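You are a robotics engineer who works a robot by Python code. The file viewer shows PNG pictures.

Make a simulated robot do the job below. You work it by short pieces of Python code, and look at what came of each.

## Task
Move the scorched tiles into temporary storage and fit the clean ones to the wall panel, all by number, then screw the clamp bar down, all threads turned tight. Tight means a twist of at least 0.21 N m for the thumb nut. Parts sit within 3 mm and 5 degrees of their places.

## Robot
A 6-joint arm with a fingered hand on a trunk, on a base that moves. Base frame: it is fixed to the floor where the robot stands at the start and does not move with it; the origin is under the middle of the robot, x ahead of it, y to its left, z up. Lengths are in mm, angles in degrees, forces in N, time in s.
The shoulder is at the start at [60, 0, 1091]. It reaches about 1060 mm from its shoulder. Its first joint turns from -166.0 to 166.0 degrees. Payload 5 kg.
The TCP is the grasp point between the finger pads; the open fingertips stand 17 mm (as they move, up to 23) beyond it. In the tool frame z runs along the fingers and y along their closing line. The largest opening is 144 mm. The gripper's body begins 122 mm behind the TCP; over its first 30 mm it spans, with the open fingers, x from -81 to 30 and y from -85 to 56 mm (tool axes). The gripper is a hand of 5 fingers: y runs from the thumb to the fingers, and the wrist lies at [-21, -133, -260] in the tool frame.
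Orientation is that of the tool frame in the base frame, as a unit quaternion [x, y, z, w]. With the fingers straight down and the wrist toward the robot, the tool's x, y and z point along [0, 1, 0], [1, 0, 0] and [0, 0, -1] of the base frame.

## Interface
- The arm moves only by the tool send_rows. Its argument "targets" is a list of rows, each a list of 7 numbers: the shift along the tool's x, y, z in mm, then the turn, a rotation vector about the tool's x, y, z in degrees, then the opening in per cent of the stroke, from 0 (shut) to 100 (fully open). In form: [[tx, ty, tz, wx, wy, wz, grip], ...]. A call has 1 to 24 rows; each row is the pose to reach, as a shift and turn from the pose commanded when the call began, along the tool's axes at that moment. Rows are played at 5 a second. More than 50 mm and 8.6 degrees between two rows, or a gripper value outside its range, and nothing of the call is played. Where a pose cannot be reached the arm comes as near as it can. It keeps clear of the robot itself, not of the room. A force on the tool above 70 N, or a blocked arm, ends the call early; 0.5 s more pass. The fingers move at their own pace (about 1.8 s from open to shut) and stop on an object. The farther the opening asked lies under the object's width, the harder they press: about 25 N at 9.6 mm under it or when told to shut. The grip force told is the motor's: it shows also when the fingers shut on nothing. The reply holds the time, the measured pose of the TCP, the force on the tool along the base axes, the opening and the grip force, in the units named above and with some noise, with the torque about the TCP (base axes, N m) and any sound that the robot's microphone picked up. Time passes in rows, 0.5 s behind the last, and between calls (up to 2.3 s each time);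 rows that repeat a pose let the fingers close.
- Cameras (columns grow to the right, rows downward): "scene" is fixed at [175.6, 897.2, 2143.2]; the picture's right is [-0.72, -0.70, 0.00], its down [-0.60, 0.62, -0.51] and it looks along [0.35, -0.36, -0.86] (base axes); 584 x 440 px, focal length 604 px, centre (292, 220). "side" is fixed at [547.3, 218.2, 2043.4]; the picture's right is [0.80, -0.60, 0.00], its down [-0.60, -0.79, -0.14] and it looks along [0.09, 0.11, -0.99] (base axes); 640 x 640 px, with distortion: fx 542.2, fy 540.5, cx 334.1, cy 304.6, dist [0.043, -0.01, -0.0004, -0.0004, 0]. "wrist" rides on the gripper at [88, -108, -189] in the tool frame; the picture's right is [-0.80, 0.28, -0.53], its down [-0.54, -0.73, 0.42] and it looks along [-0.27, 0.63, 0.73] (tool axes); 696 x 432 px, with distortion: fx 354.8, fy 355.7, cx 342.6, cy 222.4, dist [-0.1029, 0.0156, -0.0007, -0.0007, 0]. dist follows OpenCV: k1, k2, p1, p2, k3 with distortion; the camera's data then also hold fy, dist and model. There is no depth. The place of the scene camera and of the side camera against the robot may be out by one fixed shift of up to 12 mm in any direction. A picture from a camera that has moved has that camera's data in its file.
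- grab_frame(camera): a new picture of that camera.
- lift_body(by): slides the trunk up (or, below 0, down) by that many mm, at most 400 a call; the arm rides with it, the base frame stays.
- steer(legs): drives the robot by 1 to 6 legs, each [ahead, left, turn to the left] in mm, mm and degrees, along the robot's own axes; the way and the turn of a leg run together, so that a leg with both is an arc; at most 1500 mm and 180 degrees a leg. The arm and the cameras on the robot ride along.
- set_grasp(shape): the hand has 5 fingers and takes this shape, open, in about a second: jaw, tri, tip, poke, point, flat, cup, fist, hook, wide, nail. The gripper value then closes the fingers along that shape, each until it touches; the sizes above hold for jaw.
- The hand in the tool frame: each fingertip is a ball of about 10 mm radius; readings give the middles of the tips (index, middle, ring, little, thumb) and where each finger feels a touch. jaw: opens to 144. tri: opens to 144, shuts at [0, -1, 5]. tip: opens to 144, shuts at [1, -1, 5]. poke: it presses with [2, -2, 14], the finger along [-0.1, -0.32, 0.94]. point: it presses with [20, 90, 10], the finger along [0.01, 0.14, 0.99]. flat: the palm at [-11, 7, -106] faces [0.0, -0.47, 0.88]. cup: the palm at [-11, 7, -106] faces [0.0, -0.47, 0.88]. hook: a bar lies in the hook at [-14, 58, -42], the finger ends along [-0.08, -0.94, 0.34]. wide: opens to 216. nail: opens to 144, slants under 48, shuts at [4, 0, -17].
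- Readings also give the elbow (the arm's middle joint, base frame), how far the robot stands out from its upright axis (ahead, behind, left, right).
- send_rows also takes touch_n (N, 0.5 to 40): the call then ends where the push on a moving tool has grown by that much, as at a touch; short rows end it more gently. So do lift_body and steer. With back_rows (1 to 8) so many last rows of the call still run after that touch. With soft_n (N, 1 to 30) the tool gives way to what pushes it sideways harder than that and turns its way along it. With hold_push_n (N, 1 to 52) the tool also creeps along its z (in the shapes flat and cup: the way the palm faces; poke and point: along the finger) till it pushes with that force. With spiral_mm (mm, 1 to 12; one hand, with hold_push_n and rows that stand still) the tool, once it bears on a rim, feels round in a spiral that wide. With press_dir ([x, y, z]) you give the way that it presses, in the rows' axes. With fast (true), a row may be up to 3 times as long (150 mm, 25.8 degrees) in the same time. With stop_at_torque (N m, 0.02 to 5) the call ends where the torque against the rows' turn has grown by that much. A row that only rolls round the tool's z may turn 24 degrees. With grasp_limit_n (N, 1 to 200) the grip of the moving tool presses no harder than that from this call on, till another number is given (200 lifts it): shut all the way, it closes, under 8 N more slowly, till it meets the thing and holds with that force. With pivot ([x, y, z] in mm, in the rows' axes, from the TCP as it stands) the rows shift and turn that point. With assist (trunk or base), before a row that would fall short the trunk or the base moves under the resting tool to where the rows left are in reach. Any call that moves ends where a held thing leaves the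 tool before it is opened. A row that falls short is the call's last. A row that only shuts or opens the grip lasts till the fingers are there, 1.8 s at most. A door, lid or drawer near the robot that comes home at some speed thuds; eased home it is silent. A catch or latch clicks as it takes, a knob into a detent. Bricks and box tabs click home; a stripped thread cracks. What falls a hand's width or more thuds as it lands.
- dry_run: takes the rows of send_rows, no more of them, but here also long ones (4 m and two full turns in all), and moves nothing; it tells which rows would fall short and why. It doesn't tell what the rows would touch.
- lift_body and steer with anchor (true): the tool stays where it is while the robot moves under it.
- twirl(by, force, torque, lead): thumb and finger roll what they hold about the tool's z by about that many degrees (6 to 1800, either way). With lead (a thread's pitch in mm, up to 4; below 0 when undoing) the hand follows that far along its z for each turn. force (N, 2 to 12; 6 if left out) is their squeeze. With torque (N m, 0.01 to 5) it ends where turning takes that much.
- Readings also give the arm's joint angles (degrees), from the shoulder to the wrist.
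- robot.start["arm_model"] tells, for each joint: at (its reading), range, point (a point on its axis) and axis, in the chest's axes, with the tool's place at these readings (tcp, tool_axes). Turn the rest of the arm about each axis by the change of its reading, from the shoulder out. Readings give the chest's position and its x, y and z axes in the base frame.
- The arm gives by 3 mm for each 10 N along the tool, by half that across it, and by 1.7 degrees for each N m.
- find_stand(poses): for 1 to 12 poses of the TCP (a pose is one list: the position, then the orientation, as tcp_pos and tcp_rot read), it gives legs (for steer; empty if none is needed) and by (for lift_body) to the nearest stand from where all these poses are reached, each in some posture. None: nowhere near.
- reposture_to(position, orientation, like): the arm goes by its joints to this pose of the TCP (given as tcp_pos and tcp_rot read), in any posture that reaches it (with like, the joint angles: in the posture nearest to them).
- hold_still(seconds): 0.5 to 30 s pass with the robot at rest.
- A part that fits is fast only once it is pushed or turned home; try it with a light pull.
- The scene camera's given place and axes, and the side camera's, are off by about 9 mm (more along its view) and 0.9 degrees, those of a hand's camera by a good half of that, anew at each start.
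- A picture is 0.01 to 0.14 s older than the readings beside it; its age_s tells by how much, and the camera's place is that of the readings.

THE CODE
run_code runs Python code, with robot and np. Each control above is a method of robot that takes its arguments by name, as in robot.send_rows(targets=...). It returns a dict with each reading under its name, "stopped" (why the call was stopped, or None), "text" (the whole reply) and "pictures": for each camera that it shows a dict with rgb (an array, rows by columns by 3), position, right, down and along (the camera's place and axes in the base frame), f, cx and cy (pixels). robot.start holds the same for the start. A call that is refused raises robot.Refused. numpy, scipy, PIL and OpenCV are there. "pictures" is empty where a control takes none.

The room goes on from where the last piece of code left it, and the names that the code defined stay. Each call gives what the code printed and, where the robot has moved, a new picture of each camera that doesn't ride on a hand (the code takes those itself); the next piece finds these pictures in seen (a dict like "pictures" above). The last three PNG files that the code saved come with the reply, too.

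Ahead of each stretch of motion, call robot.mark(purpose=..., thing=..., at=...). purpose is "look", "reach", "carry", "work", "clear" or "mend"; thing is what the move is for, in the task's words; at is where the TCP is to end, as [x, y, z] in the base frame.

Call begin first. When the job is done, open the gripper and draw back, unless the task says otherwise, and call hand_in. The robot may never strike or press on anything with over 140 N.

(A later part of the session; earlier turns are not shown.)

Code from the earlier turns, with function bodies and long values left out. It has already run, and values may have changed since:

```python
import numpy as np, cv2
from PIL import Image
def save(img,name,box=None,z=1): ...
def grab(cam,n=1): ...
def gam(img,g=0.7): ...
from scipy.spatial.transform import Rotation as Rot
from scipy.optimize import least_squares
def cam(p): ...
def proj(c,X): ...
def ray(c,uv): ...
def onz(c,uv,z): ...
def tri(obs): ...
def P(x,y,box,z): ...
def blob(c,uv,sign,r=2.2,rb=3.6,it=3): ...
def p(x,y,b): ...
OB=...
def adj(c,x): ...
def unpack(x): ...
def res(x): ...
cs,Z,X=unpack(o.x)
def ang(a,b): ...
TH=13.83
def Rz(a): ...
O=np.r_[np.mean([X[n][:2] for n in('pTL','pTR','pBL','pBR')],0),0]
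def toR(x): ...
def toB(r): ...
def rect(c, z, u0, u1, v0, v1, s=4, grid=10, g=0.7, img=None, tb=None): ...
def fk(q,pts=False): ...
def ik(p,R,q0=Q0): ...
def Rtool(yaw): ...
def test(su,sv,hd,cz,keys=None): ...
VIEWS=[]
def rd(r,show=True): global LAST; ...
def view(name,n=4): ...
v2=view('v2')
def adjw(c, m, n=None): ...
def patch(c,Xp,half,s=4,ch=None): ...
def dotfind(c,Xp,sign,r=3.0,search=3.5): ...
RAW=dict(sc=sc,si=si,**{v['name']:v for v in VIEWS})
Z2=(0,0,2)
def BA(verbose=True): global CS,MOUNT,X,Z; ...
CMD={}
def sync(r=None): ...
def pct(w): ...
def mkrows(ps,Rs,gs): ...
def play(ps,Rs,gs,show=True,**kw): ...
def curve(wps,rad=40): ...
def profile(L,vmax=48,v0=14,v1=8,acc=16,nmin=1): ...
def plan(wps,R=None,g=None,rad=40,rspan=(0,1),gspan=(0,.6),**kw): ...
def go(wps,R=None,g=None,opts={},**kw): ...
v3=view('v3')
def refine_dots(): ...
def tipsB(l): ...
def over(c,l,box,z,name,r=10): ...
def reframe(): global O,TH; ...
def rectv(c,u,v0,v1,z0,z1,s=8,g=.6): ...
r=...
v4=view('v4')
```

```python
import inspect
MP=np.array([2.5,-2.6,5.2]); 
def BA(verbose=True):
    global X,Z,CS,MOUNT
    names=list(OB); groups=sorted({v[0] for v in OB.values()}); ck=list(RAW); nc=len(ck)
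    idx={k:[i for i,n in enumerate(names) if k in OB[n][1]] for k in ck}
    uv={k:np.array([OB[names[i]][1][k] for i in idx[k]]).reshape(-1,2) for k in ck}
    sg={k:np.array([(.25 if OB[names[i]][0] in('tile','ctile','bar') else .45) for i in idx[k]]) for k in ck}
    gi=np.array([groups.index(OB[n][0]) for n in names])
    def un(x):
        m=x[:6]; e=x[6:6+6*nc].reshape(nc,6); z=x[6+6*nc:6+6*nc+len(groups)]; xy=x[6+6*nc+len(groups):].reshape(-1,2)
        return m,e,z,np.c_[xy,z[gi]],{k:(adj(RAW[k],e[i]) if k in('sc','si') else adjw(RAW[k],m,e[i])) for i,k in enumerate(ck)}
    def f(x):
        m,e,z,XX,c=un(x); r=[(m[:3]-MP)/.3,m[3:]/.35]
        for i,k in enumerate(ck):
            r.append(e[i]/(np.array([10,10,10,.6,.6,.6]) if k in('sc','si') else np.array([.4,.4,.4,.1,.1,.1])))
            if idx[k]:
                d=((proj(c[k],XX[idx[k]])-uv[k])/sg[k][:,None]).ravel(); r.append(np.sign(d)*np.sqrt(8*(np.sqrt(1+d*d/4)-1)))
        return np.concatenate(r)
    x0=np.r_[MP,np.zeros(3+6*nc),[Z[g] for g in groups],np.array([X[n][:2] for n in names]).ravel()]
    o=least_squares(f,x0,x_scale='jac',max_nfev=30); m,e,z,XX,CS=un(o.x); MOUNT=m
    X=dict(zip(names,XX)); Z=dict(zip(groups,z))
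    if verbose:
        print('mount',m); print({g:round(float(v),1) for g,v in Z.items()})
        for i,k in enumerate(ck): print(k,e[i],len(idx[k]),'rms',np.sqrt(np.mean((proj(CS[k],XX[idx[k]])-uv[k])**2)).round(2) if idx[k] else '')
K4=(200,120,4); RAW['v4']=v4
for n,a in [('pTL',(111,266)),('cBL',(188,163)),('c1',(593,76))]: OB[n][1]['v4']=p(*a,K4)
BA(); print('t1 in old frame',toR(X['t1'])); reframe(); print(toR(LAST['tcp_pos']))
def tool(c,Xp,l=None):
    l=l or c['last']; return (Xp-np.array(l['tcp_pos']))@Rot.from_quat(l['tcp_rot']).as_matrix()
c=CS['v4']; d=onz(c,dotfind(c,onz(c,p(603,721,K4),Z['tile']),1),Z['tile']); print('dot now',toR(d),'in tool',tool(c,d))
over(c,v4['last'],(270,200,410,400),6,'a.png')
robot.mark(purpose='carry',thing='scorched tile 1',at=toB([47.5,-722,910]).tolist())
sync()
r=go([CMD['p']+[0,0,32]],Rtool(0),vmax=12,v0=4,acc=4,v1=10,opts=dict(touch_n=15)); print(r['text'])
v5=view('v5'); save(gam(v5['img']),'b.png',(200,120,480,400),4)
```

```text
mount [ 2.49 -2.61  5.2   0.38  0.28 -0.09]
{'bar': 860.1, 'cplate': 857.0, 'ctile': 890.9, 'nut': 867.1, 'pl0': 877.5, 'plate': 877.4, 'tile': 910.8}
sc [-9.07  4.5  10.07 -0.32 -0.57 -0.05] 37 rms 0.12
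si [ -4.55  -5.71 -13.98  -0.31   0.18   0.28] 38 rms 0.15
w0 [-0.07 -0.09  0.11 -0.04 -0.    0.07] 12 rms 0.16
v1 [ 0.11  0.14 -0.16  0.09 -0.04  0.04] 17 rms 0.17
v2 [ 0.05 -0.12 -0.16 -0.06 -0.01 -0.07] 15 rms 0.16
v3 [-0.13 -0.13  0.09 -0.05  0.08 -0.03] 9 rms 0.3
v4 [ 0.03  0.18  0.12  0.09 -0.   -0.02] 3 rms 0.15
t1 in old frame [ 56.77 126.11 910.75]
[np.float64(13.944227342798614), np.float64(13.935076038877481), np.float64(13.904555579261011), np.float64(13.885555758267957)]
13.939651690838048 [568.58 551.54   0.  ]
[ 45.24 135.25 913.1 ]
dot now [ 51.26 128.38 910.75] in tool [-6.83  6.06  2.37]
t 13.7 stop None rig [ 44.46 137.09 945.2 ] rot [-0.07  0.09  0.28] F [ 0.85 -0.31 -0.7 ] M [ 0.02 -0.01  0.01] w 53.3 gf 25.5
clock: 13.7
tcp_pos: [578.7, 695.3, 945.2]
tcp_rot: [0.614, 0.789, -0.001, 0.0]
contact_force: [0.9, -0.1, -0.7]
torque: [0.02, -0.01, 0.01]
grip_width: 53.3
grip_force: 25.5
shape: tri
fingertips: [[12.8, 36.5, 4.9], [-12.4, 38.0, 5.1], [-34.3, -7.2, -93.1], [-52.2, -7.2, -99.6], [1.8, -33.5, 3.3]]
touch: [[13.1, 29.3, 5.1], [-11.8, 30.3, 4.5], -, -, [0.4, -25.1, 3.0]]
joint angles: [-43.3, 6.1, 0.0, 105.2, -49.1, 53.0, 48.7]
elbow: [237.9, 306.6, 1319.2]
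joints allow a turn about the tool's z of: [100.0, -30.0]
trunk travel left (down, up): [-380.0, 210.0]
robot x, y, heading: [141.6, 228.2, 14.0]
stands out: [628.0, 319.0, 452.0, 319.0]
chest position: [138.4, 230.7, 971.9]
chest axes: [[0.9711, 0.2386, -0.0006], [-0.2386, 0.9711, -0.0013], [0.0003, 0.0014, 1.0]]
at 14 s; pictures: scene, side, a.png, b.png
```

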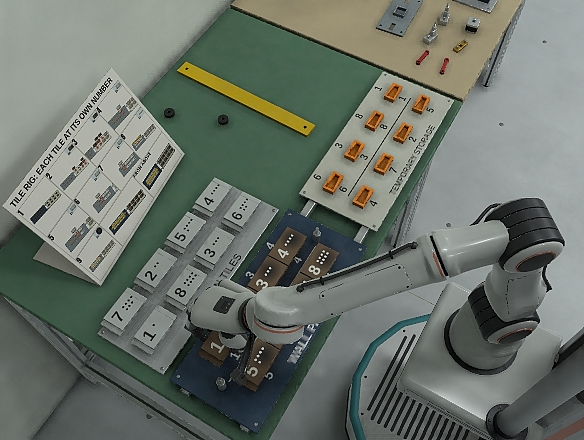

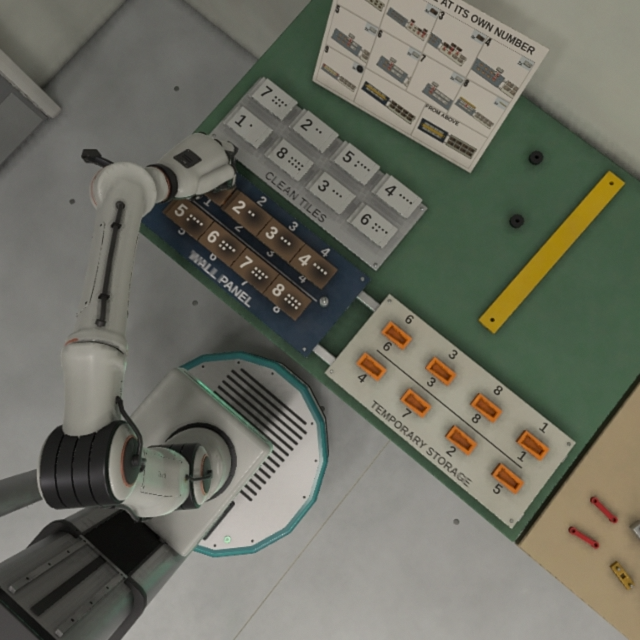

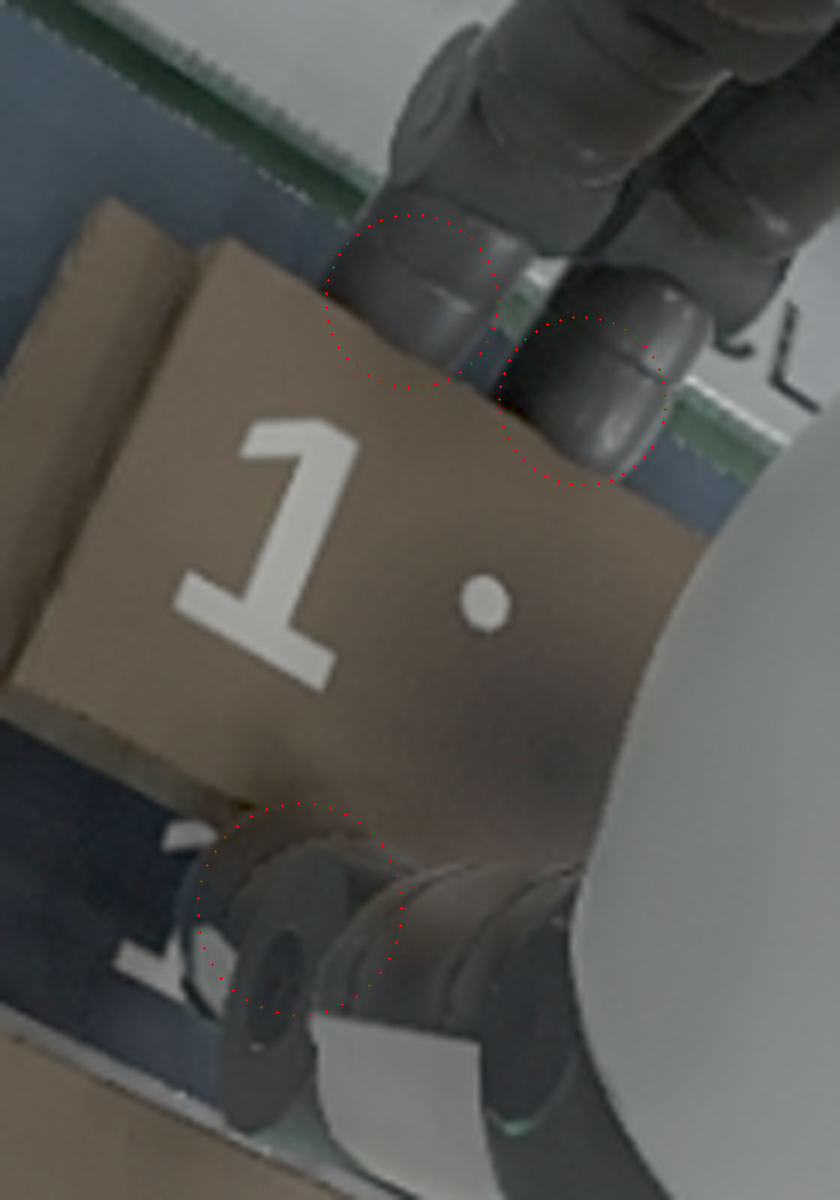

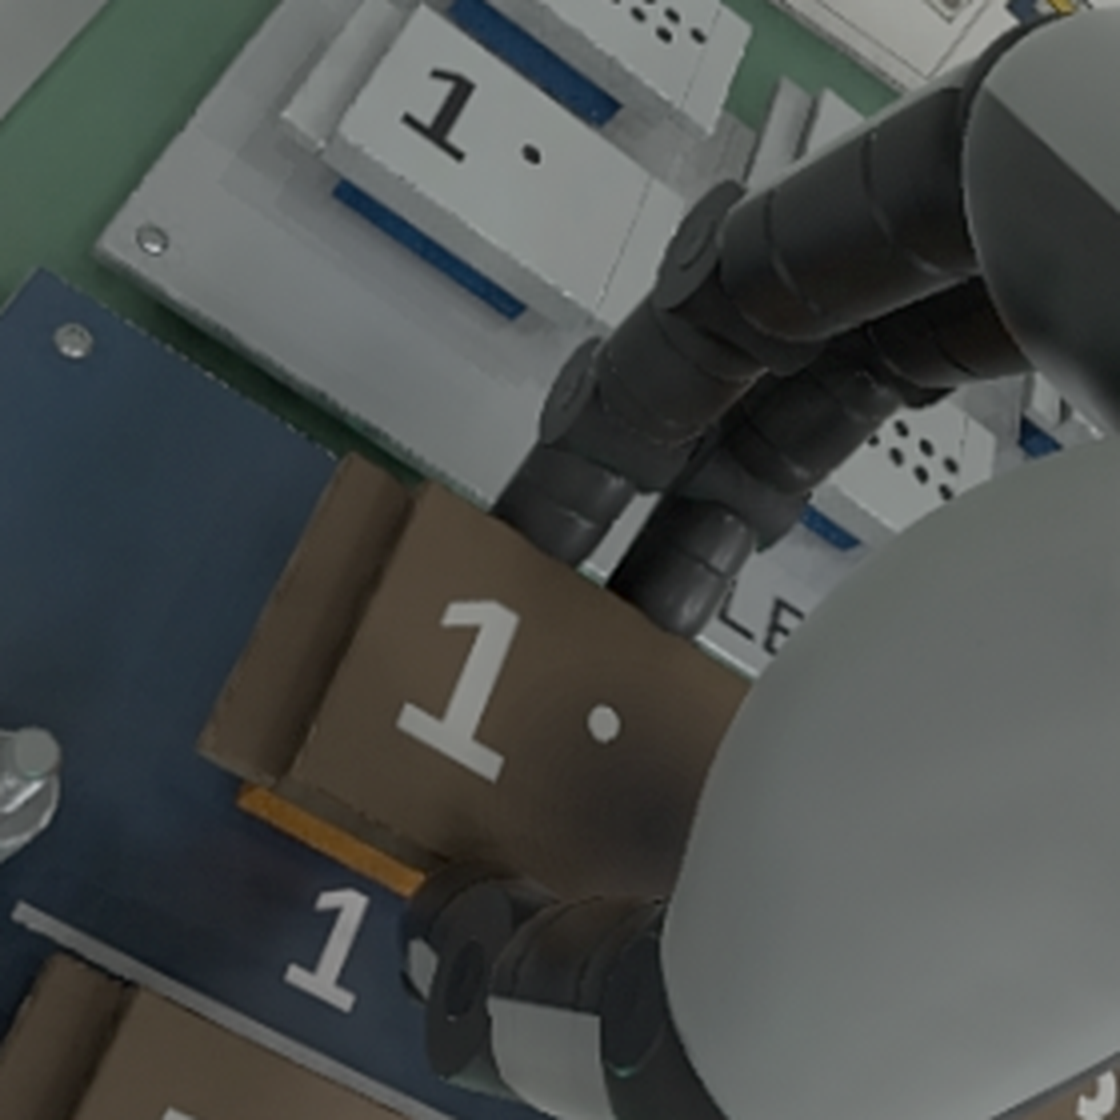

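```python
from scipy.spatial import ConvexHull
def orange(c):
    im=c['img'].astype(np.float32); return (im[...,0]-im[...,2])/(im[...,0]+im[...,2]+10)
def sdist(poly,pts):
    h=ConvexHull(poly); return (pts@h.equations[:,:2].T+h.equations[:,2]).max(1)
def boxpts(u,v,L,W,z0,z1):
    return toB([[u+a*W/2,v+b*L/2,z] for a in(-1,1) for b in(-1,1) for z in(z0,z1)])
def edgepts(c,u,v,z):
    # sub-pixel outline of the orange patch round (u,v)
    im=c['img'].astype(np.float32); o=im[...,0]-im[...,2]; q=proj(c,boxpts(u,v,62,36,z-12,z))
    x0,y0=np.maximum(np.floor(q.min(0)-5),0).astype(int); x1,y1=np.ceil(q.max(0)+5).astype(int)
    if q.min()<2 or q[:,0].max()>o.shape[1]-2 or q[:,1].max()>o.shape[0]-2: return None
    pa=cv2.resize(o[y0:y1,x0:x1],None,fx=6,fy=6,interpolation=cv2.INTER_CUBIC)
    lo,hi=np.percentile(pa,15),np.percentile(pa,88)
    if hi-lo<30: return None
    cs_,_=cv2.findContours((pa>lo+.42*(hi-lo)).astype(np.uint8),cv2.RETR_EXTERNAL,cv2.CHAIN_APPROX_NONE)
    ct=max(cs_,key=cv2.contourArea)[::4,0]; return (ct+.5)/6+[x0,y0]
def fitsock(c,u,v,dims=(59,33.5),z=None):
    z=Z['plate']+12 if z is None else z
    e=edgepts(c,u,v,z)
    if e is None: return None
    o=least_squares(lambda x:sdist(proj(c,boxpts(x[0],x[1],dims[0]+x[2],dims[1]+x[3],z-12,z)),e),[u,v,0,0],loss='cauchy',f_scale=.4)
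    return np.r_[o.x,np.median(abs(o.fun))]
STV={6:(47.5,-368),3:(47.5,-486),8:(47.5,-604),1:(47.5,-722),4:(-37.5,-368),7:(-37.5,-486),2:(-37.5,-604),5:(-37.5,-722)}
for n,(u,v) in STV.items():
    print(n,[(k,fitsock(CS[k],u,v)) for k in('w0','si','sc')])
print('v1',fitsock(CS['v1'],47.5,-368))
for n in ['t1','t2a','t3a','t4a','t5e','pTL','pTR','sTL','sTR']: print(n,toR(X[n]))
```

```text
6 [('w0', array([  48.46, -367.15,   -0.5 ,   -2.33,    0.09])), ('si', array([  47.98, -368.09,    1.47,   -1.5 ,    0.07])), ('sc', array([  48.25, -370.46,   -1.92,   -1.96,    0.1 ]))]
3 [('w0', array([  48.26, -485.78,    0.29,   -2.03,    0.08])), ('si', array([  47.83, -486.5 ,    0.11,   -1.63,    0.07])), ('sc', array([  48.11, -488.51,   -1.39,   -1.22,    0.1 ]))]
8 [('w0', array([  48.23, -604.89,   -0.91,   -2.18,    0.07])), ('si', array([  47.74, -605.04,   -0.47,   -1.64,    0.09])), ('sc', array([  48.31, -607.23,   -1.89,   -1.8 ,    0.11]))]
1 [('w0', array([  48.07, -723.93,   -2.08,   -1.9 ,    0.1 ])), ('si', array([  47.68, -723.53,   -1.19,   -1.56,    0.07])), ('sc', array([  48.23, -725.3 ,   -2.48,   -1.48,    0.11]))]
4 [('w0', array([ -36.83, -367.1 ,   -0.59,   -2.86,    0.09])), ('si', array([ -37.36, -368.1 ,    1.31,   -1.22,    0.08])), ('sc', array([ -36.85, -370.47,   -1.94,   -1.92,    0.1 ]))]
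7 [('w0', array([ -36.86, -485.72,   -0.07,   -2.76,    0.07])), ('si', array([ -37.37, -486.48,    0.28,   -1.26,    0.07])), ('sc', array([ -36.73, -488.55,   -0.97,   -1.45,    0.1 ]))]
2 [('w0', array([ -37.05, -604.71,   -1.23,   -2.48,    0.07])), ('si', array([ -37.39, -605.  ,   -0.46,   -1.09,    0.07])), ('sc', array([ -36.76, -606.81,   -0.92,   -1.34,    0.09]))]
5 [('w0', array([ -37.08, -723.97,   -2.88,   -2.63,    0.08])), ('si', array([ -37.56, -723.48,   -1.5 ,   -1.24,    0.09])), ('sc', array([ -37.03, -725.21,   -2.  ,   -1.64,    0.1 ]))]
v1 [  47.91 -369.6    -2.2    -3.05    0.08]
t1 [ 52.77 128.61 910.75]
t2a [ 52.41  39.13 910.75]
t3a [ 52.42 -50.94 910.75]
t4a [  52.57 -140.98  910.75]
t5e [-42.48 128.94 910.75]
pTL [ 98.06 234.79 877.37]
pTR [  97.86 -234.82  877.37]
sTL [  97.72 -309.37  877.37]
sTR [  98.14 -779.26  877.37]
at 14 s; pictures: none, as the robot has not moved
```

```python
r=go([toB([46,120,978]),toB([46.8,-690,978]),toB([46.8,-721.5,937])],Rtool(0),rad=[(30,80),(90,30)])
print(r['text'])
v6=view('v6'); RAW['v6']=v6
save(gam(v6['img']),'a.png',None,2)
c=adjw(v6,MOUNT)
save(rect(c,Z['plate']+12,-90,110,-790,-440,4.5),'b.png')
for n,(u,v) in STV.items(): print(n,fitsock(c,u,v))
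```

```text
t 19.2 stop None rig [  52.18 -719.29  933.1 ] rot [ 0.55 -0.15  0.28] F [-0.63 -0.46 -0.5 ] M [ 0.01 -0.01 -0.01] w 52.7 gf 24.9
clock: 19.2
tcp_pos: [792.5, -134.0, 933.1]
tcp_rot: [0.614, 0.789, 0.004, -0.003]
contact_force: [-0.5, -0.6, -0.5]
torque: [0.01, -0.01, -0.01]
grip_width: 52.7
grip_force: 24.9
shape: tri
fingertips: [[12.8, 36.5, 4.9], [-11.2, 36.6, 4.7], [-35.4, -6.7, -92.9], [-53.4, -7.2, -100.5], [1.8, -33.5, 3.3]]
touch: [[13.1, 30.4, 4.9], [-12.6, 30.3, 4.7], -, -, [0.9, -24.7, 3.7]]
joint angles: [56.5, 33.9, 0.0, 68.4, 15.8, 71.6, -89.8]
elbow: [368.6, 88.1, 1246.2]
joints allow a turn about the tool's z of: [150.0, -40.0]
trunk travel left (down, up): [-380.0, 210.0]
robot x, y, heading: [141.6, 228.2, 14.0]
stands out: [637.0, 319.0, 319.0, 598.0]
chest position: [138.6, 227.9, 971.4]
chest axes: [[0.9711, 0.2386, -0.0008], [-0.2386, 0.9711, 0.0011], [0.001, -0.0009, 1.0]]
6 None
3 None
8 [  48.87 -604.3    -0.35   -2.92    0.08]
1 None
4 None
7 None
2 None
5 None
at 19 s; pictures: scene, side, a.png, b.png
```

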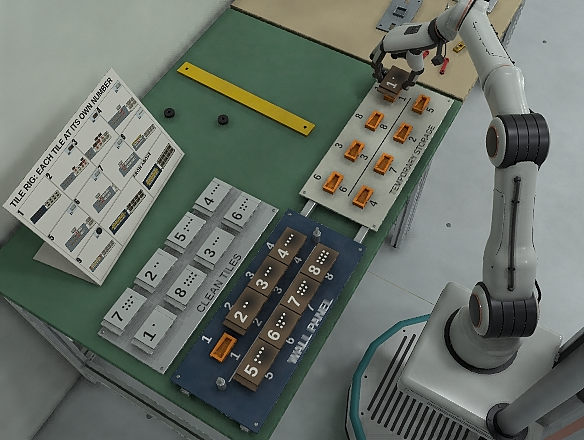

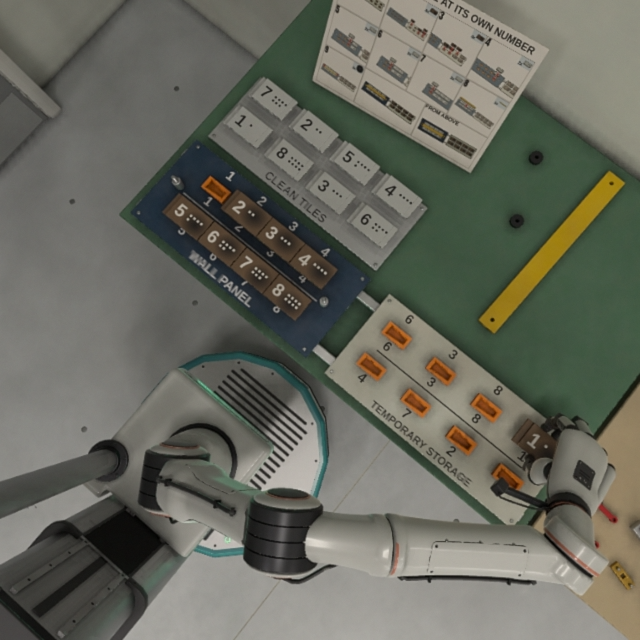

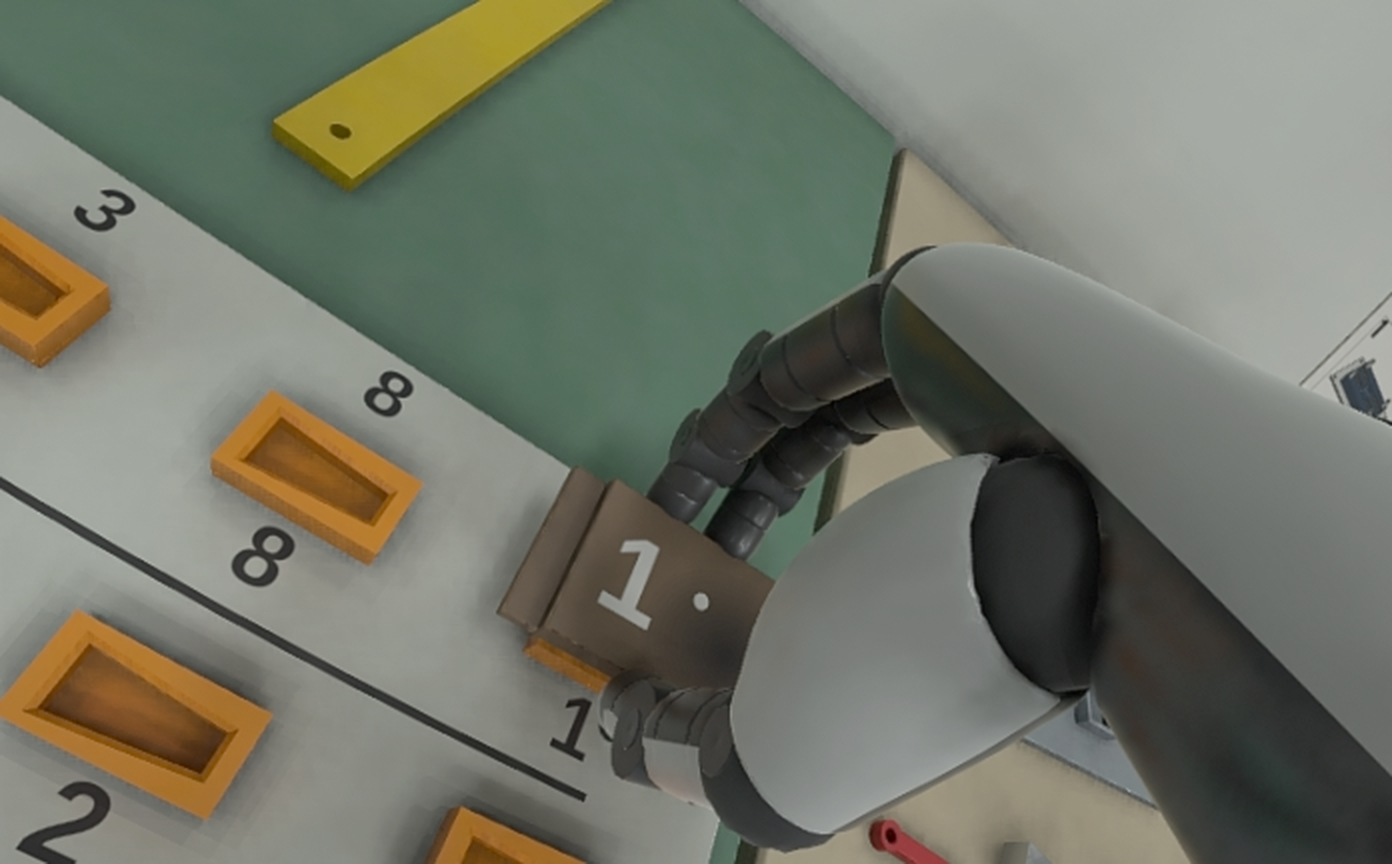

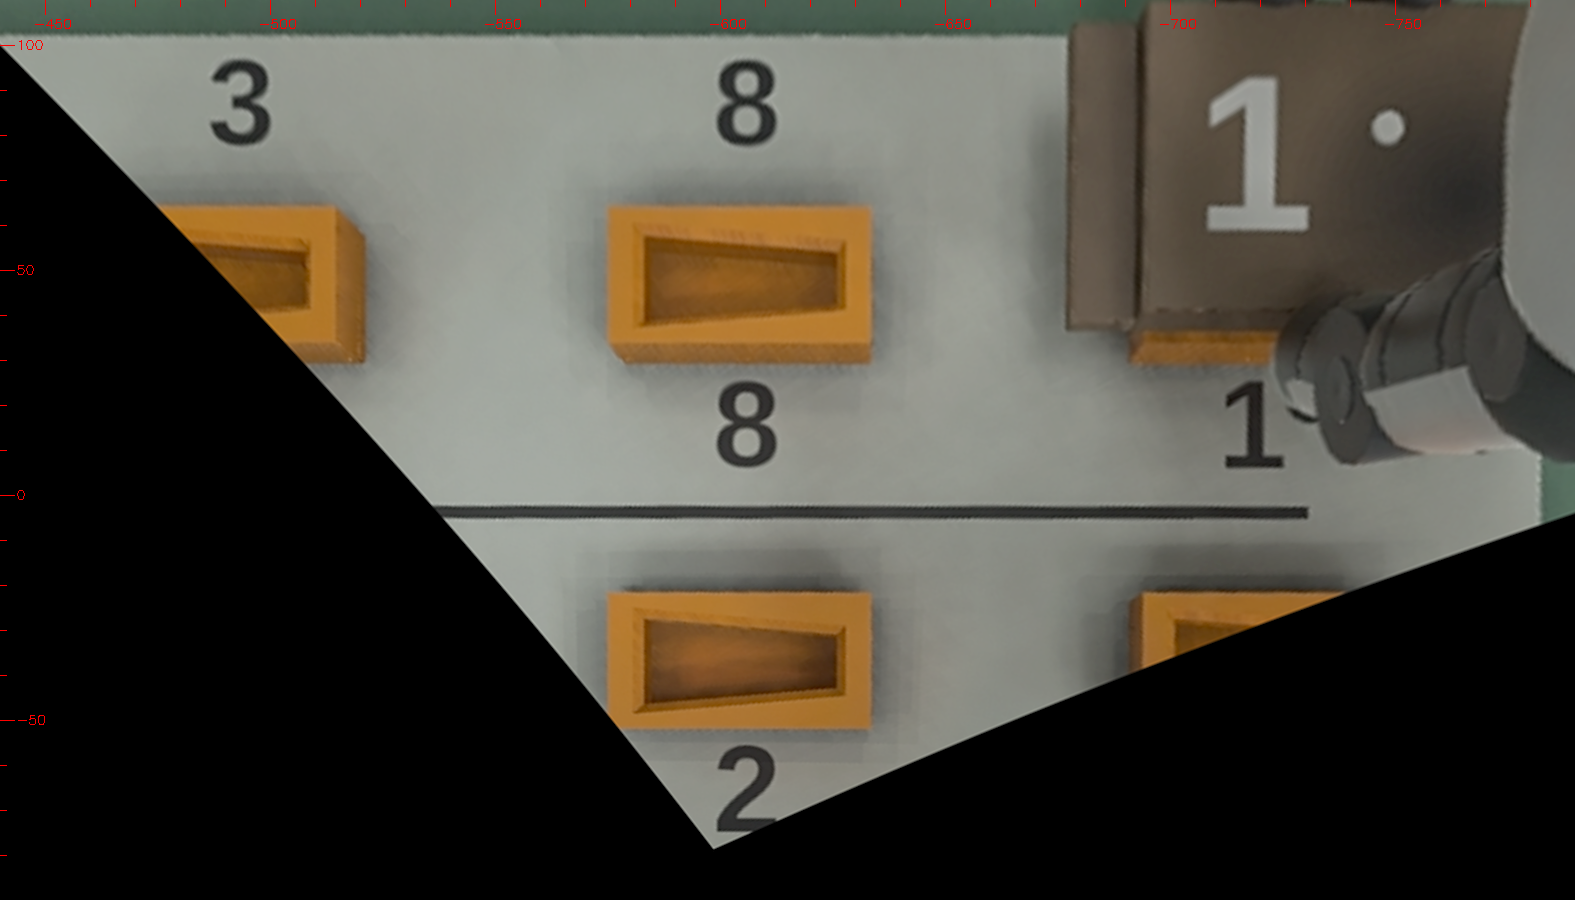

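```python
CMD['R']=Rot.from_rotvec(Rz(TH)@np.radians([0.26,-0.03,0.37])).as_matrix()@CMD['R']
CMD['p']=np.array(LAST['tcp_pos'])+[0,0,1.2]
def err(): return np.array(LAST['tcp_pos'])-CMD['p']
e=err(); tg=toB([47.3,-721.8,911.5])-e
ps=[tg+[0,0,19],tg+[0,0,15],tg+[0,0,10],tg+[0,0,5],tg+[0,0,2],tg]
r=play(ps,[Rtool(0)]*6,[CMD['g']]*6,touch_n=10); print(r['text'])
v7=view('v7'); save(gam(v7['img']),'a.png',(200,120,480,400),4)
```

```text
t 20.7 stop None rig [  46.03 -721.27  913.8 ] rot [ 0.23 -0.11 -0.29] F [-0.83  0.41 -0.1 ] M [0.02 0.01 0.02] w 52.7 gf 25.1
clock: 20.7
tcp_pos: [787.0, -137.4, 913.8]
tcp_rot: [0.618, 0.786, 0.002, -0.001]
contact_force: [-0.9, 0.2, -0.1]
torque: [0.02, 0.02, 0.02]
grip_width: 52.7
grip_force: 25.1
shape: tri
fingertips: [[12.8, 36.5, 4.9], [-11.2, 36.6, 4.7], [-35.4, -6.7, -92.9], [-53.4, -7.2, -100.5], [1.8, -33.5, 3.3]]
touch: [[13.6, 30.0, 4.5], [-12.8, 30.0, 5.3], -, -, [0.4, -25.6, 4.1]]
joint angles: [56.8, 33.8, 0.0, 71.5, 18.0, 68.3, -90.9]
elbow: [364.4, 88.5, 1246.4]
joints allow a turn about the tool's z of: [150.0, -40.0]
trunk travel left (down, up): [-380.0, 210.0]
robot x, y, heading: [141.6, 228.2, 14.0]
stands out: [632.0, 319.0, 319.0, 600.0]
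chest position: [138.5, 227.9, 971.4]
chest axes: [[0.9711, 0.2387, -0.0007], [-0.2387, 0.9711, 0.0011], [0.001, -0.0009, 1.0]]
at 21 s; pictures: scene, side, a.png
```

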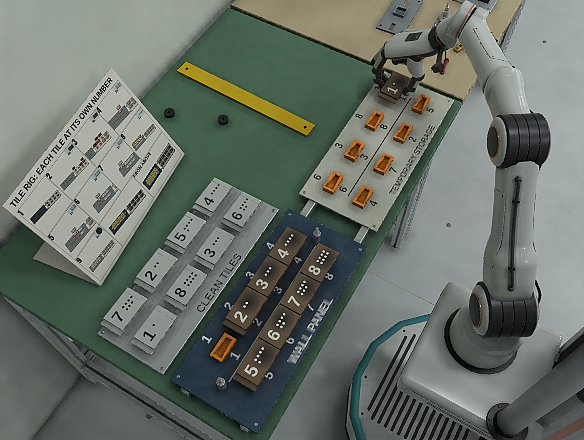

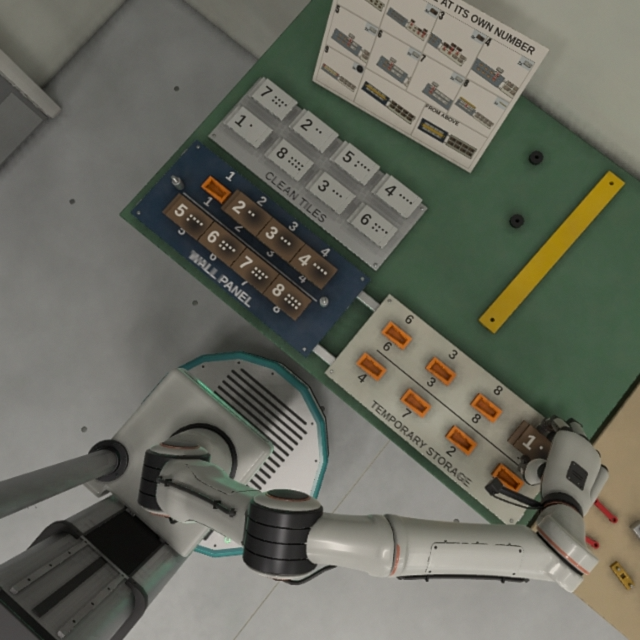

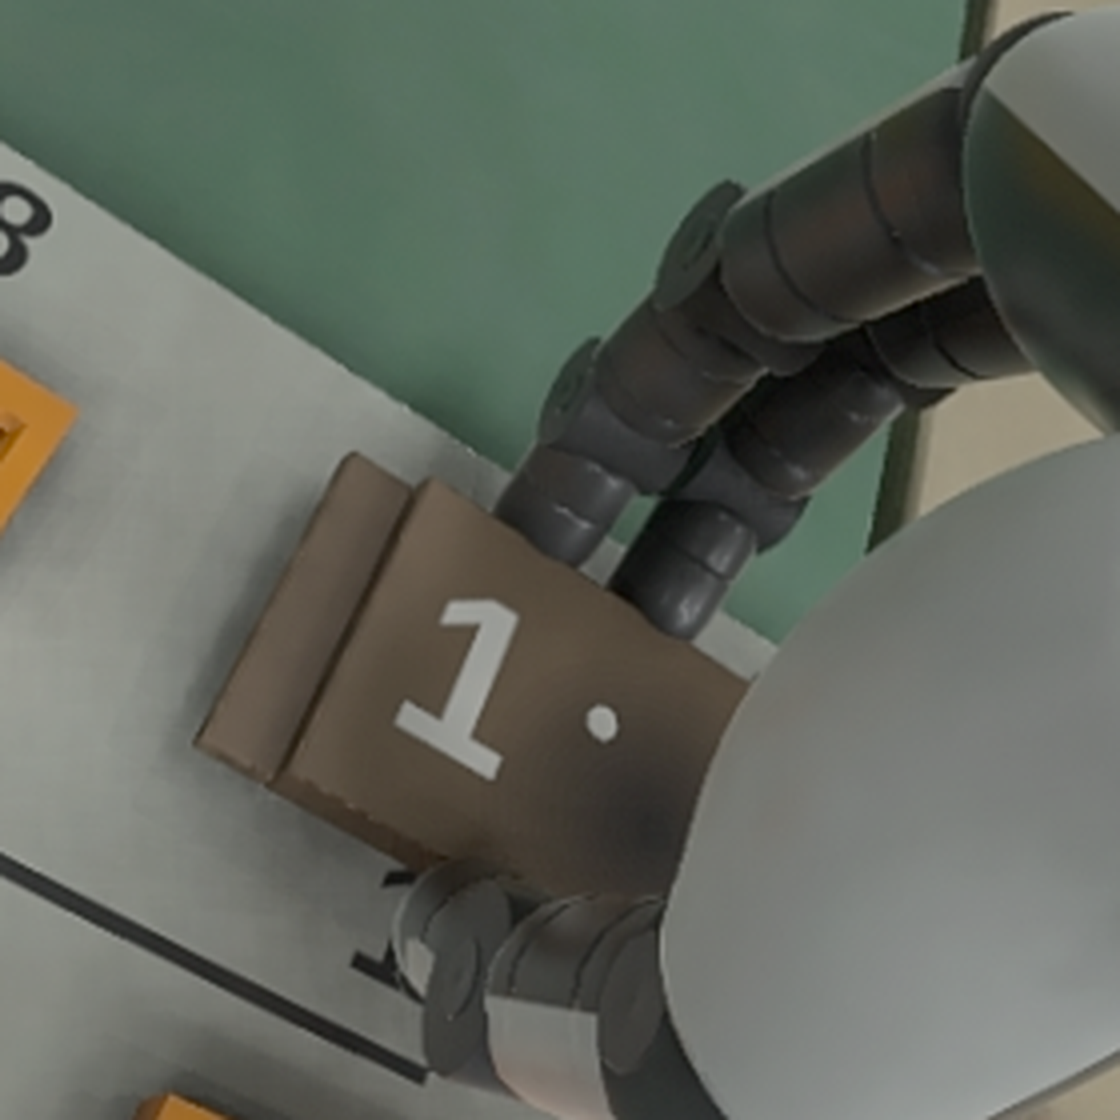

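```python
tg=CMD['p']+toB([0.8,0,-3])-toB([0,0,0])
r=play([(tg+CMD['p'])/2,tg],[Rtool(0)]*2,[CMD['g']]*2,touch_n=10); print(r['text']); print(toR(CMD['p']))
```

```text
t 21.3 stop None rig [  46.15 -721.19  913.4 ] rot [ 0.05 -0.25 -0.13] F [-0.95  0.75  4.3 ] M [0.04 0.02 0.01] w 52.6 gf 25.2
clock: 21.3
tcp_pos: [787.1, -137.3, 913.4]
tcp_rot: [0.617, 0.787, 0.002, 0.001]
contact_force: [-1.1, 0.5, 4.3]
torque: [0.03, 0.03, 0.01]
grip_width: 52.6
grip_force: 25.2
shape: tri
fingertips: [[12.8, 36.5, 4.9], [-11.2, 36.6, 4.7], [-35.4, -6.7, -92.9], [-53.4, -7.2, -100.5], [1.8, -33.5, 3.3]]
touch: [[12.9, 29.8, 5.3], [-12.1, 30.3, 4.8], -, -, [0.8, -24.7, 3.2]]
joint angles: [56.8, 33.8, 0.0, 71.6, 18.1, 68.1, -90.9]
elbow: [364.4, 88.5, 1246.4]
joints allow a turn about the tool's z of: [150.0, -40.0]
trunk travel left (down, up): [-380.0, 210.0]
robot x, y, heading: [141.6, 228.2, 14.0]
stands out: [632.0, 319.0, 319.0, 600.0]
chest position: [138.3, 228.0, 971.5]
chest axes: [[0.9711, 0.2386, -0.0006], [-0.2386, 0.9711, 0.0009], [0.0008, -0.0008, 1.0]]
[  48.1 -721.8  909.7]
at 21 s; pictures: scene, side
```

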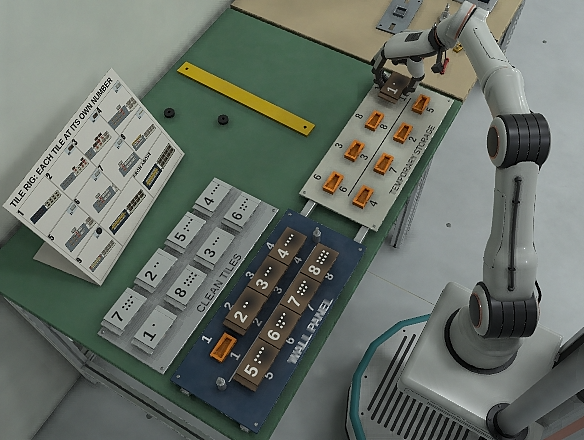

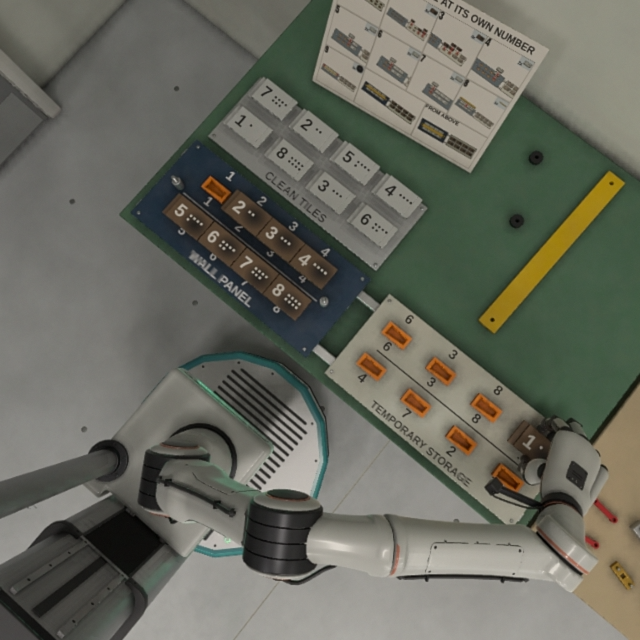

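```python
KF={'P':np.diag([1.,1,1,*(np.radians([.15,.25,.12])**2)])}
CMD['p']=CMD['p']+Rz(TH)@np.array([-1.5,.5,1.8])
def skew(a): return np.array([[0,-a[2],a[1]],[a[2],0,-a[0]],[-a[1],a[0],0]])
def kf_predict(d):
    F_=np.eye(6); F_[:3,3:]=-skew(d); L=np.linalg.norm(d)
    KF['P']=F_@KF['P']@F_.T+np.diag([.05+(L/700)**2]*3+[np.radians(.01)**2]*3)
def kf_update(r,sp=.9):
    y=np.r_[np.array(r['tcp_pos'])-CMD['p'],Rot.from_matrix(Rot.from_quat(r['tcp_rot']).as_matrix()@CMD['R'].T).as_rotvec()]
    K=KF['P']@np.linalg.inv(KF['P']+np.diag([sp**2]*3+[np.radians(.3)**2]*3)); x=K@y
    KF['P']=(np.eye(6)-K)@KF['P']; CMD['p']=CMD['p']+x[:3]; CMD['R']=Rot.from_rotvec(x[3:]).as_matrix()@CMD['R']
    return y[:3]@Rz(TH)
def play(ps,Rs,gs,show=True,free=None,**kw):
    p0=CMD['p'].copy()
    r=robot.send_rows(targets=mkrows(ps,Rs,gs),**kw); rd(r,show); CMD['g']=gs[-1]
    if r['stopped'] or any(k in kw for k in('hold_push_n','soft_n')):
        R_=CMD['R']; sync(); 
        if np.degrees(Rot.from_matrix(Rs[-1]@CMD['R'].T).magnitude())<1.5: CMD['R']=Rs[-1]
        KF['P']=np.diag([4.,4,9,*(np.radians([.3,.3,.3])**2)])
    else:
        CMD['p']=np.array(ps[-1],float); CMD['R']=Rs[-1]; kf_predict(CMD['p']-p0)
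        if free or (free is None and np.linalg.norm(r['contact_force'])<2.2):
            y=kf_update(r)
            if show: print('      off',y)
    return r
OPEN=pct(60.5); SHUT=pct(42); R0_=Rtool(0)
PAN={1:(47.5,134.8),2:(47.5,44.9),3:(47.5,-44.9),4:(47.5,-134.8),5:(-37.5,134.8),6:(-37.5,44.9),7:(-37.5,-44.9),8:(-37.5,-134.8)}
ZT=910.75; ZHI=976
def rig(): return toR(CMD['p'])
def clear(thing,up=30):
    robot.mark(purpose='clear',thing=thing,at=(CMD['p']+[0,0,up]).tolist())
    a=CMD['p'].copy(); dz=[0,5,16,up]
    return play([a+[0,0,z] for z in dz],[CMD['R']]*len(dz),[OPEN]*len(dz))
def travel(u,v,z,zhi,**kw):
    a=rig(); b=np.array([u,v,z]); d=(b-a)[:2]; L=np.linalg.norm(d); d/=L; s=min(12,L/6)
    return go([toB([*(a[:2]+d*s),zhi]),toB([*(b[:2]-d*s),zhi]),toB(b)],R0_,rad=[(35,70),(70,35)],v0=16,v1=6,acc=14,**kw)
def grasp(thing,u,v,zt,zhi=ZHI):
    g=np.array([u-.7,v,zt+.3]); robot.mark(purpose='reach',thing=thing,at=toB(g).tolist())
    r=travel(g[0],g[1],g[2]+24,zhi); assert not r['stopped']
    tg=toB(g); ps=[tg+[0,0,z] for z in(19,14,9,4.5,0,0,0)]
    r=play(ps,[R0_]*7,[OPEN]*5+[SHUT]*2,touch_n=12,free=False); assert not r['stopped'],r['text']
    print('   tips',[r['fingertips'][i] for i in(0,1,4)],r.get('touch'))
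    assert 49<r['grip_width']<56 and r['grip_force']>15
    return r
def inhand(c,ztool,sign,show=True):
    l=c['last']; Rm=Rot.from_quat(l['tcp_rot']).as_matrix(); cc=adjw(c,MOUNT)
    Xp=np.array(l['tcp_pos'])+Rm@[-6.3,5.9,ztool]; q=dotfind(cc,Xp,sign,search=4.2)
    d=tool(c,onz(cc,q,Xp[2])); off=np.array([d[1]-5.1,d[0]+6.2])
    if show: print('   in hand (u,v)',off)
    return off
clear('scorched tile 1')
grasp('scorched tile 5',*PAN[5],ZT)
v8=view('v8'); zg=LAST['tcp_pos'][2]; inhand(v8,zg-ZT,1)
save(gam(v8['img']),'a.png',(200,120,480,400),4)
```

```text
t 24.1 stop None rig [  46.44 -722.09  940.  ] rot [ 0.05 -0.25 -0.29] F [-0.02 -0.1   0.9 ] M [ 0.02 -0.   -0.03] w 61.8 gf 0.0
      off [-0.16 -0.79 -1.5 ]
t 29.6 stop None rig [-36.25 134.04 932.5 ] rot [-0.09 -0.07  0.19] F [-0.24  0.27  0.  ] M [ 0.01 -0.02 -0.03] w 61.8 gf 0.1
      off [ 1.95 -0.76 -2.55]
t 32.7 stop None rig [-39.02 134.94 911.3 ] rot [-0.09 -0.07  0.19] F [ 0.73  0.85 -0.3 ] M [ 0.01 -0.03  0.01] w 50.6 gf 22.1
   tips [[12.4, 37.6, 4.7], [-11.9, 38.5, 4.5], [0.0, -31.7, 4.1]] [[12.7, 30.8, 5.0], [-12.6, 31.8, 4.5], None, None, [-0.2, -23.6, 4.2]]
   in hand (u,v) [ 1.   -1.44]
at 33 s; pictures: scene, side, a.png
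```

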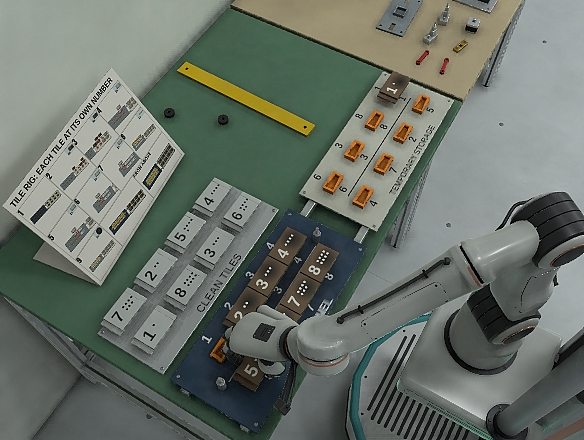

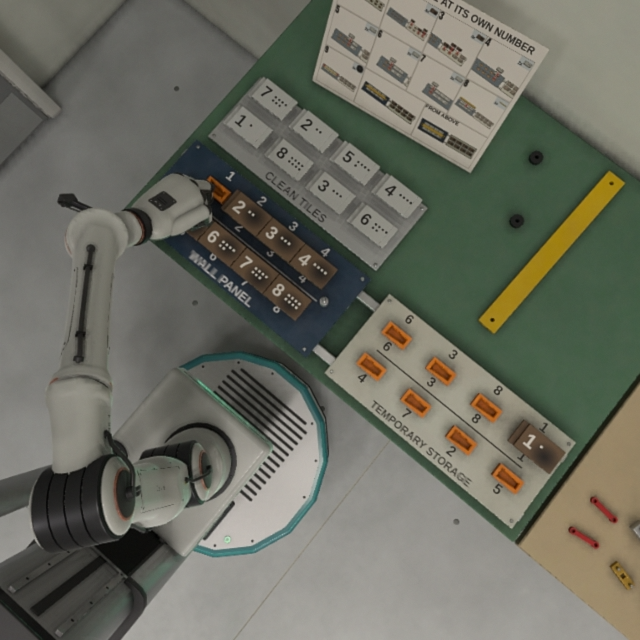

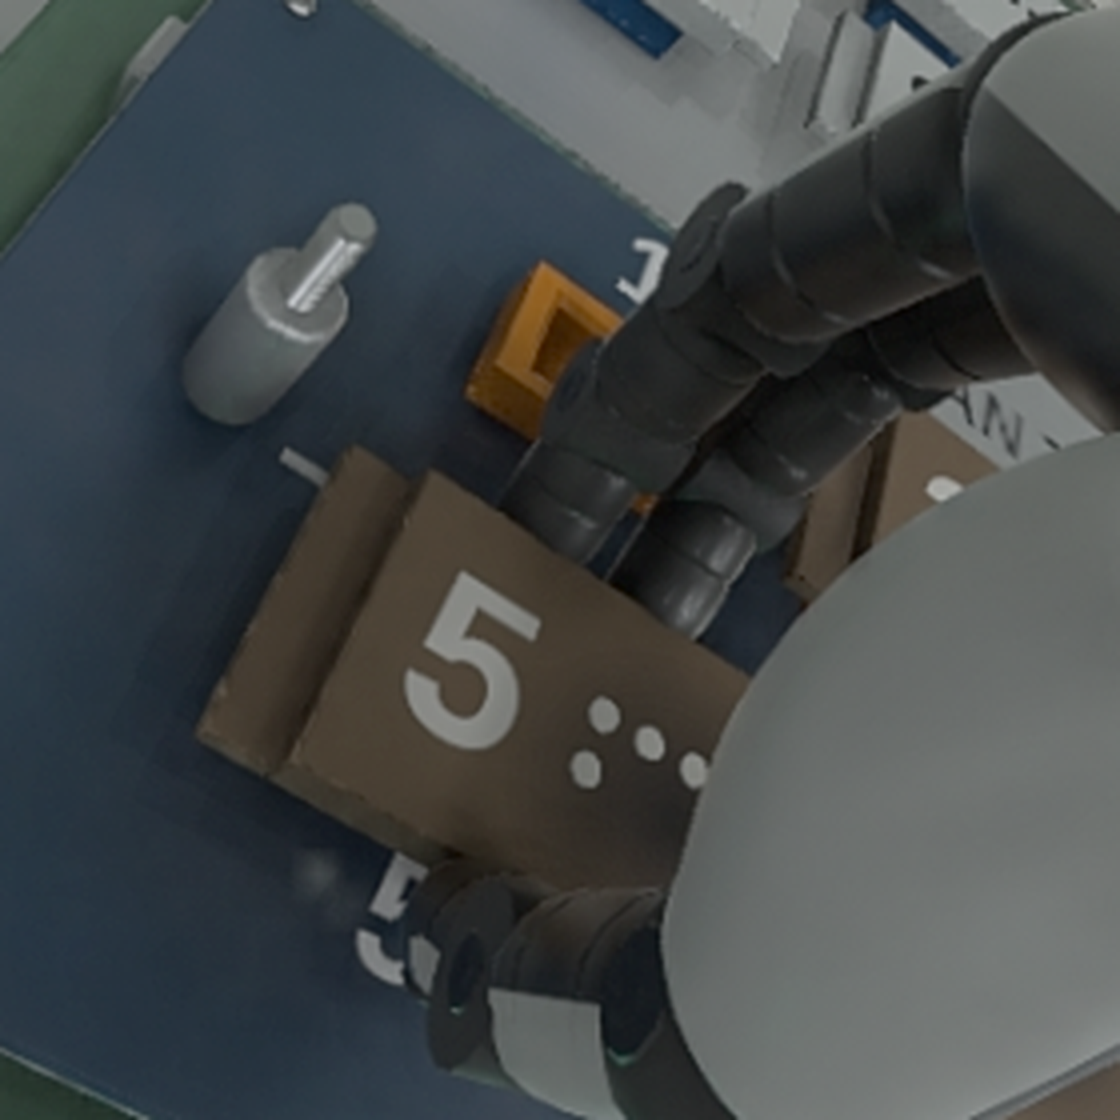

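```python
def hover_update(r):
    rr=dict(r); rr['tcp_pos']=np.array(r['tcp_pos'])-Rz(TH)@np.array([1.3,0,-1.4]); print('      hover off',kf_update(rr,1.1))
def travel(u,v,z,zhi,**kw):
    a=rig(); b=np.array([u,v,z]); d=(b-a)[:2]; L=np.linalg.norm(d); d/=L; s=min(12,L/6)
    r=go([toB([*(a[:2]+d*s),zhi]),toB([*(b[:2]-d*s),zhi]),toB(b)],R0_,rad=[(35,70),(70,35)],v0=16,v1=6,acc=15,vmax=49,opts=dict(free=False),**kw)
    assert not r['stopped']; hover_update(r); return r
def place(thing,u,v,zt_from,zt_to,sign,zhi=ZHI):
    zoff=LAST['tcp_pos'][2]-zt_from
    robot.mark(purpose='carry',thing=thing,at=toB([u,v,zt_to+zoff]).tolist())
    a=CMD['p'].copy()
    r=play([a+[0,0,z] for z in(3,8,13,18,23)],[R0_]*5,[SHUT]*5,touch_n=14); assert not r['stopped'],r['text']
    c=view('h',2); off=inhand(c,zoff,sign); VIEWS.pop()
    g=np.array([u-off[0],v-off[1],zt_to+zoff])
    r=travel(g[0],g[1],g[2]+22,zhi)
    c=view(thing,2); off2=inhand(c,zoff,sign); assert np.linalg.norm(off2-off)<1.5
    tg=toB(g); dz=(18,14,10,5,1,-2.5)
    r=play([tg+[0,0,z] for z in dz],[R0_]*6,[SHUT]*6,touch_n=11,free=False)
    h=r['tcp_pos'][2]-g[2]; print('   seat',round(h,1),'xy',toR(r['tcp_pos'])[:2]-g[:2],r.get('sound'),r.get('sounds'))
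    return h,r
h,r=place('scorched tile 5',*STV[5],ZT,ZT,1); print(r['text'])
v9=view('v9'); save(gam(v9['img']),'a.png',(200,120,480,400),4)
```

```text
t 34.1 stop None rig [-40.45 134.57 934.2 ] rot [-0.09 -0.07  0.19] F [ 0.27  0.24 -0.2 ] M [-0.06  0.02  0.02] w 50.0 gf 20.2
      off [-2.25 -0.23  0.15]
   in hand (u,v) [ 2.76 -1.61]
t 36.6 stop None rig [ -41.3  -178.96  974.7 ] rot [0.09 0.07 0.03] F [-0.19  0.46  0.  ] M [ 0.03 -0.01  0.  ] w 50.0 gf 20.3
      hover off [ -2.34 541.43  42.8 ]
   in hand (u,v) [1.94 0.2 ]
Traceback (most recent call last):
  File "code22", line 21, in <module>
    h,r=place('scorched tile 5',*STV[5],ZT,ZT,1); print(r['text'])
        ~~~~~^^^^^^^^^^^^^^^^^^^^^^^^^^^^^^^^^^^
  File "code22", line 16, in place
    c=view(thing,2); off2=inhand(c,zoff,sign); assert np.linalg.norm(off2-off)<1.5
                                                      ^^^^^^^^^^^^^^^^^^^^^^^^^^^^
AssertionError
at 37 s; pictures: scene, side
```

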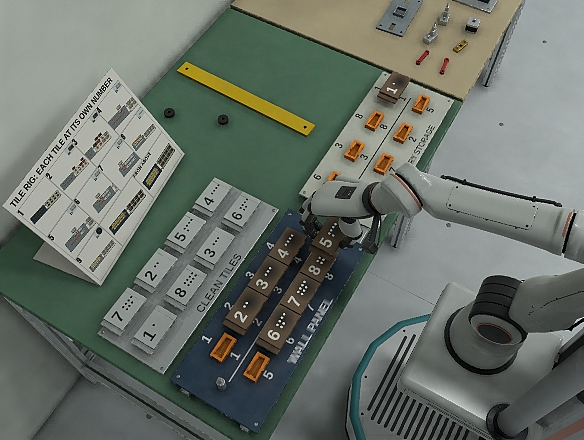

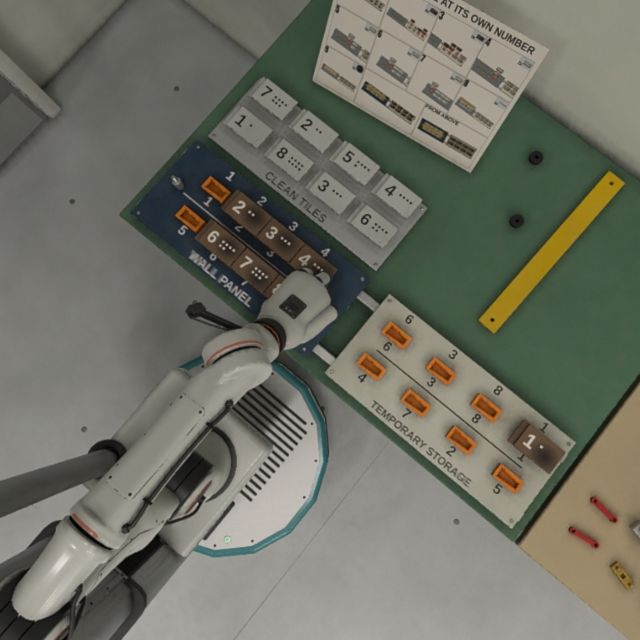

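```python
print(LAST['text']); print([k for k in LAST])
print(toR(CMD['p']),np.degrees(Rot.from_matrix(CMD['R']@R0_.T).as_rotvec()))
save(gam(VIEWS[-1]['img']),'a.png',(200,120,480,400),4)
```

```text
clock: 36.6
tcp_pos: [571.6, 367.9, 974.7]
tcp_rot: [0.616, 0.788, 0.0, -0.001]
contact_force: [-0.3, 0.4, 0.0]
torque: [0.03, 0.0, 0.0]
grip_width: 50.0
grip_force: 20.3
shape: tri
fingertips: [[12.8, 38.1, 5.0], [-12.0, 38.6, 5.7], [-34.7, -6.3, -93.2], [-52.1, -8.5, -99.6], [-0.2, -33.0, 4.4]]
touch: [[12.9, 30.8, 5.8], [-12.1, 30.8, 6.2], -, -, [-0.4, -23.6, 4.2]]
joint angles: [-2.1, -30.7, 0.0, 134.6, -13.8, 45.6, -8.7]
elbow: [56.9, 205.8, 1291.8]
out of reach, approached as far as the arm can: row 9 (row 9: the arm would meet the robot's body; short by 43.0 mm and 0.0 degrees)
joints allow a turn about the tool's z of: [220.0, 0.0]
trunk travel left (down, up): [-381.0, 209.0]
robot x, y, heading: [141.6, 228.2, 14.0]
stands out: [543.0, 319.0, 319.0, 319.0]
chest position: [138.4, 229.2, 972.1]
chest axes: [[0.9711, 0.2386, -0.0001], [-0.2386, 0.9711, -0.0004], [-0.0001, 0.0004, 1.0]]
['stopped', 'text', 'clock', 'tcp_pos', 'tcp_rot', 'contact_force', 'torque', 'grip_width', 'grip_force', 'shape', 'fingertips', 'touch', 'joint angles', 'elbow', 'out of reach, approached as far as the arm can', "joints allow a turn about the tool's z of", 'trunk travel left (down, up)', 'robot x, y, heading', 'stands out', 'chest position', 'chest axes', 'pictures']
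[ -42.73 -388.78  963.41] [-0.79 -0.11 -0.21]
at 37 s; pictures: a.png
```

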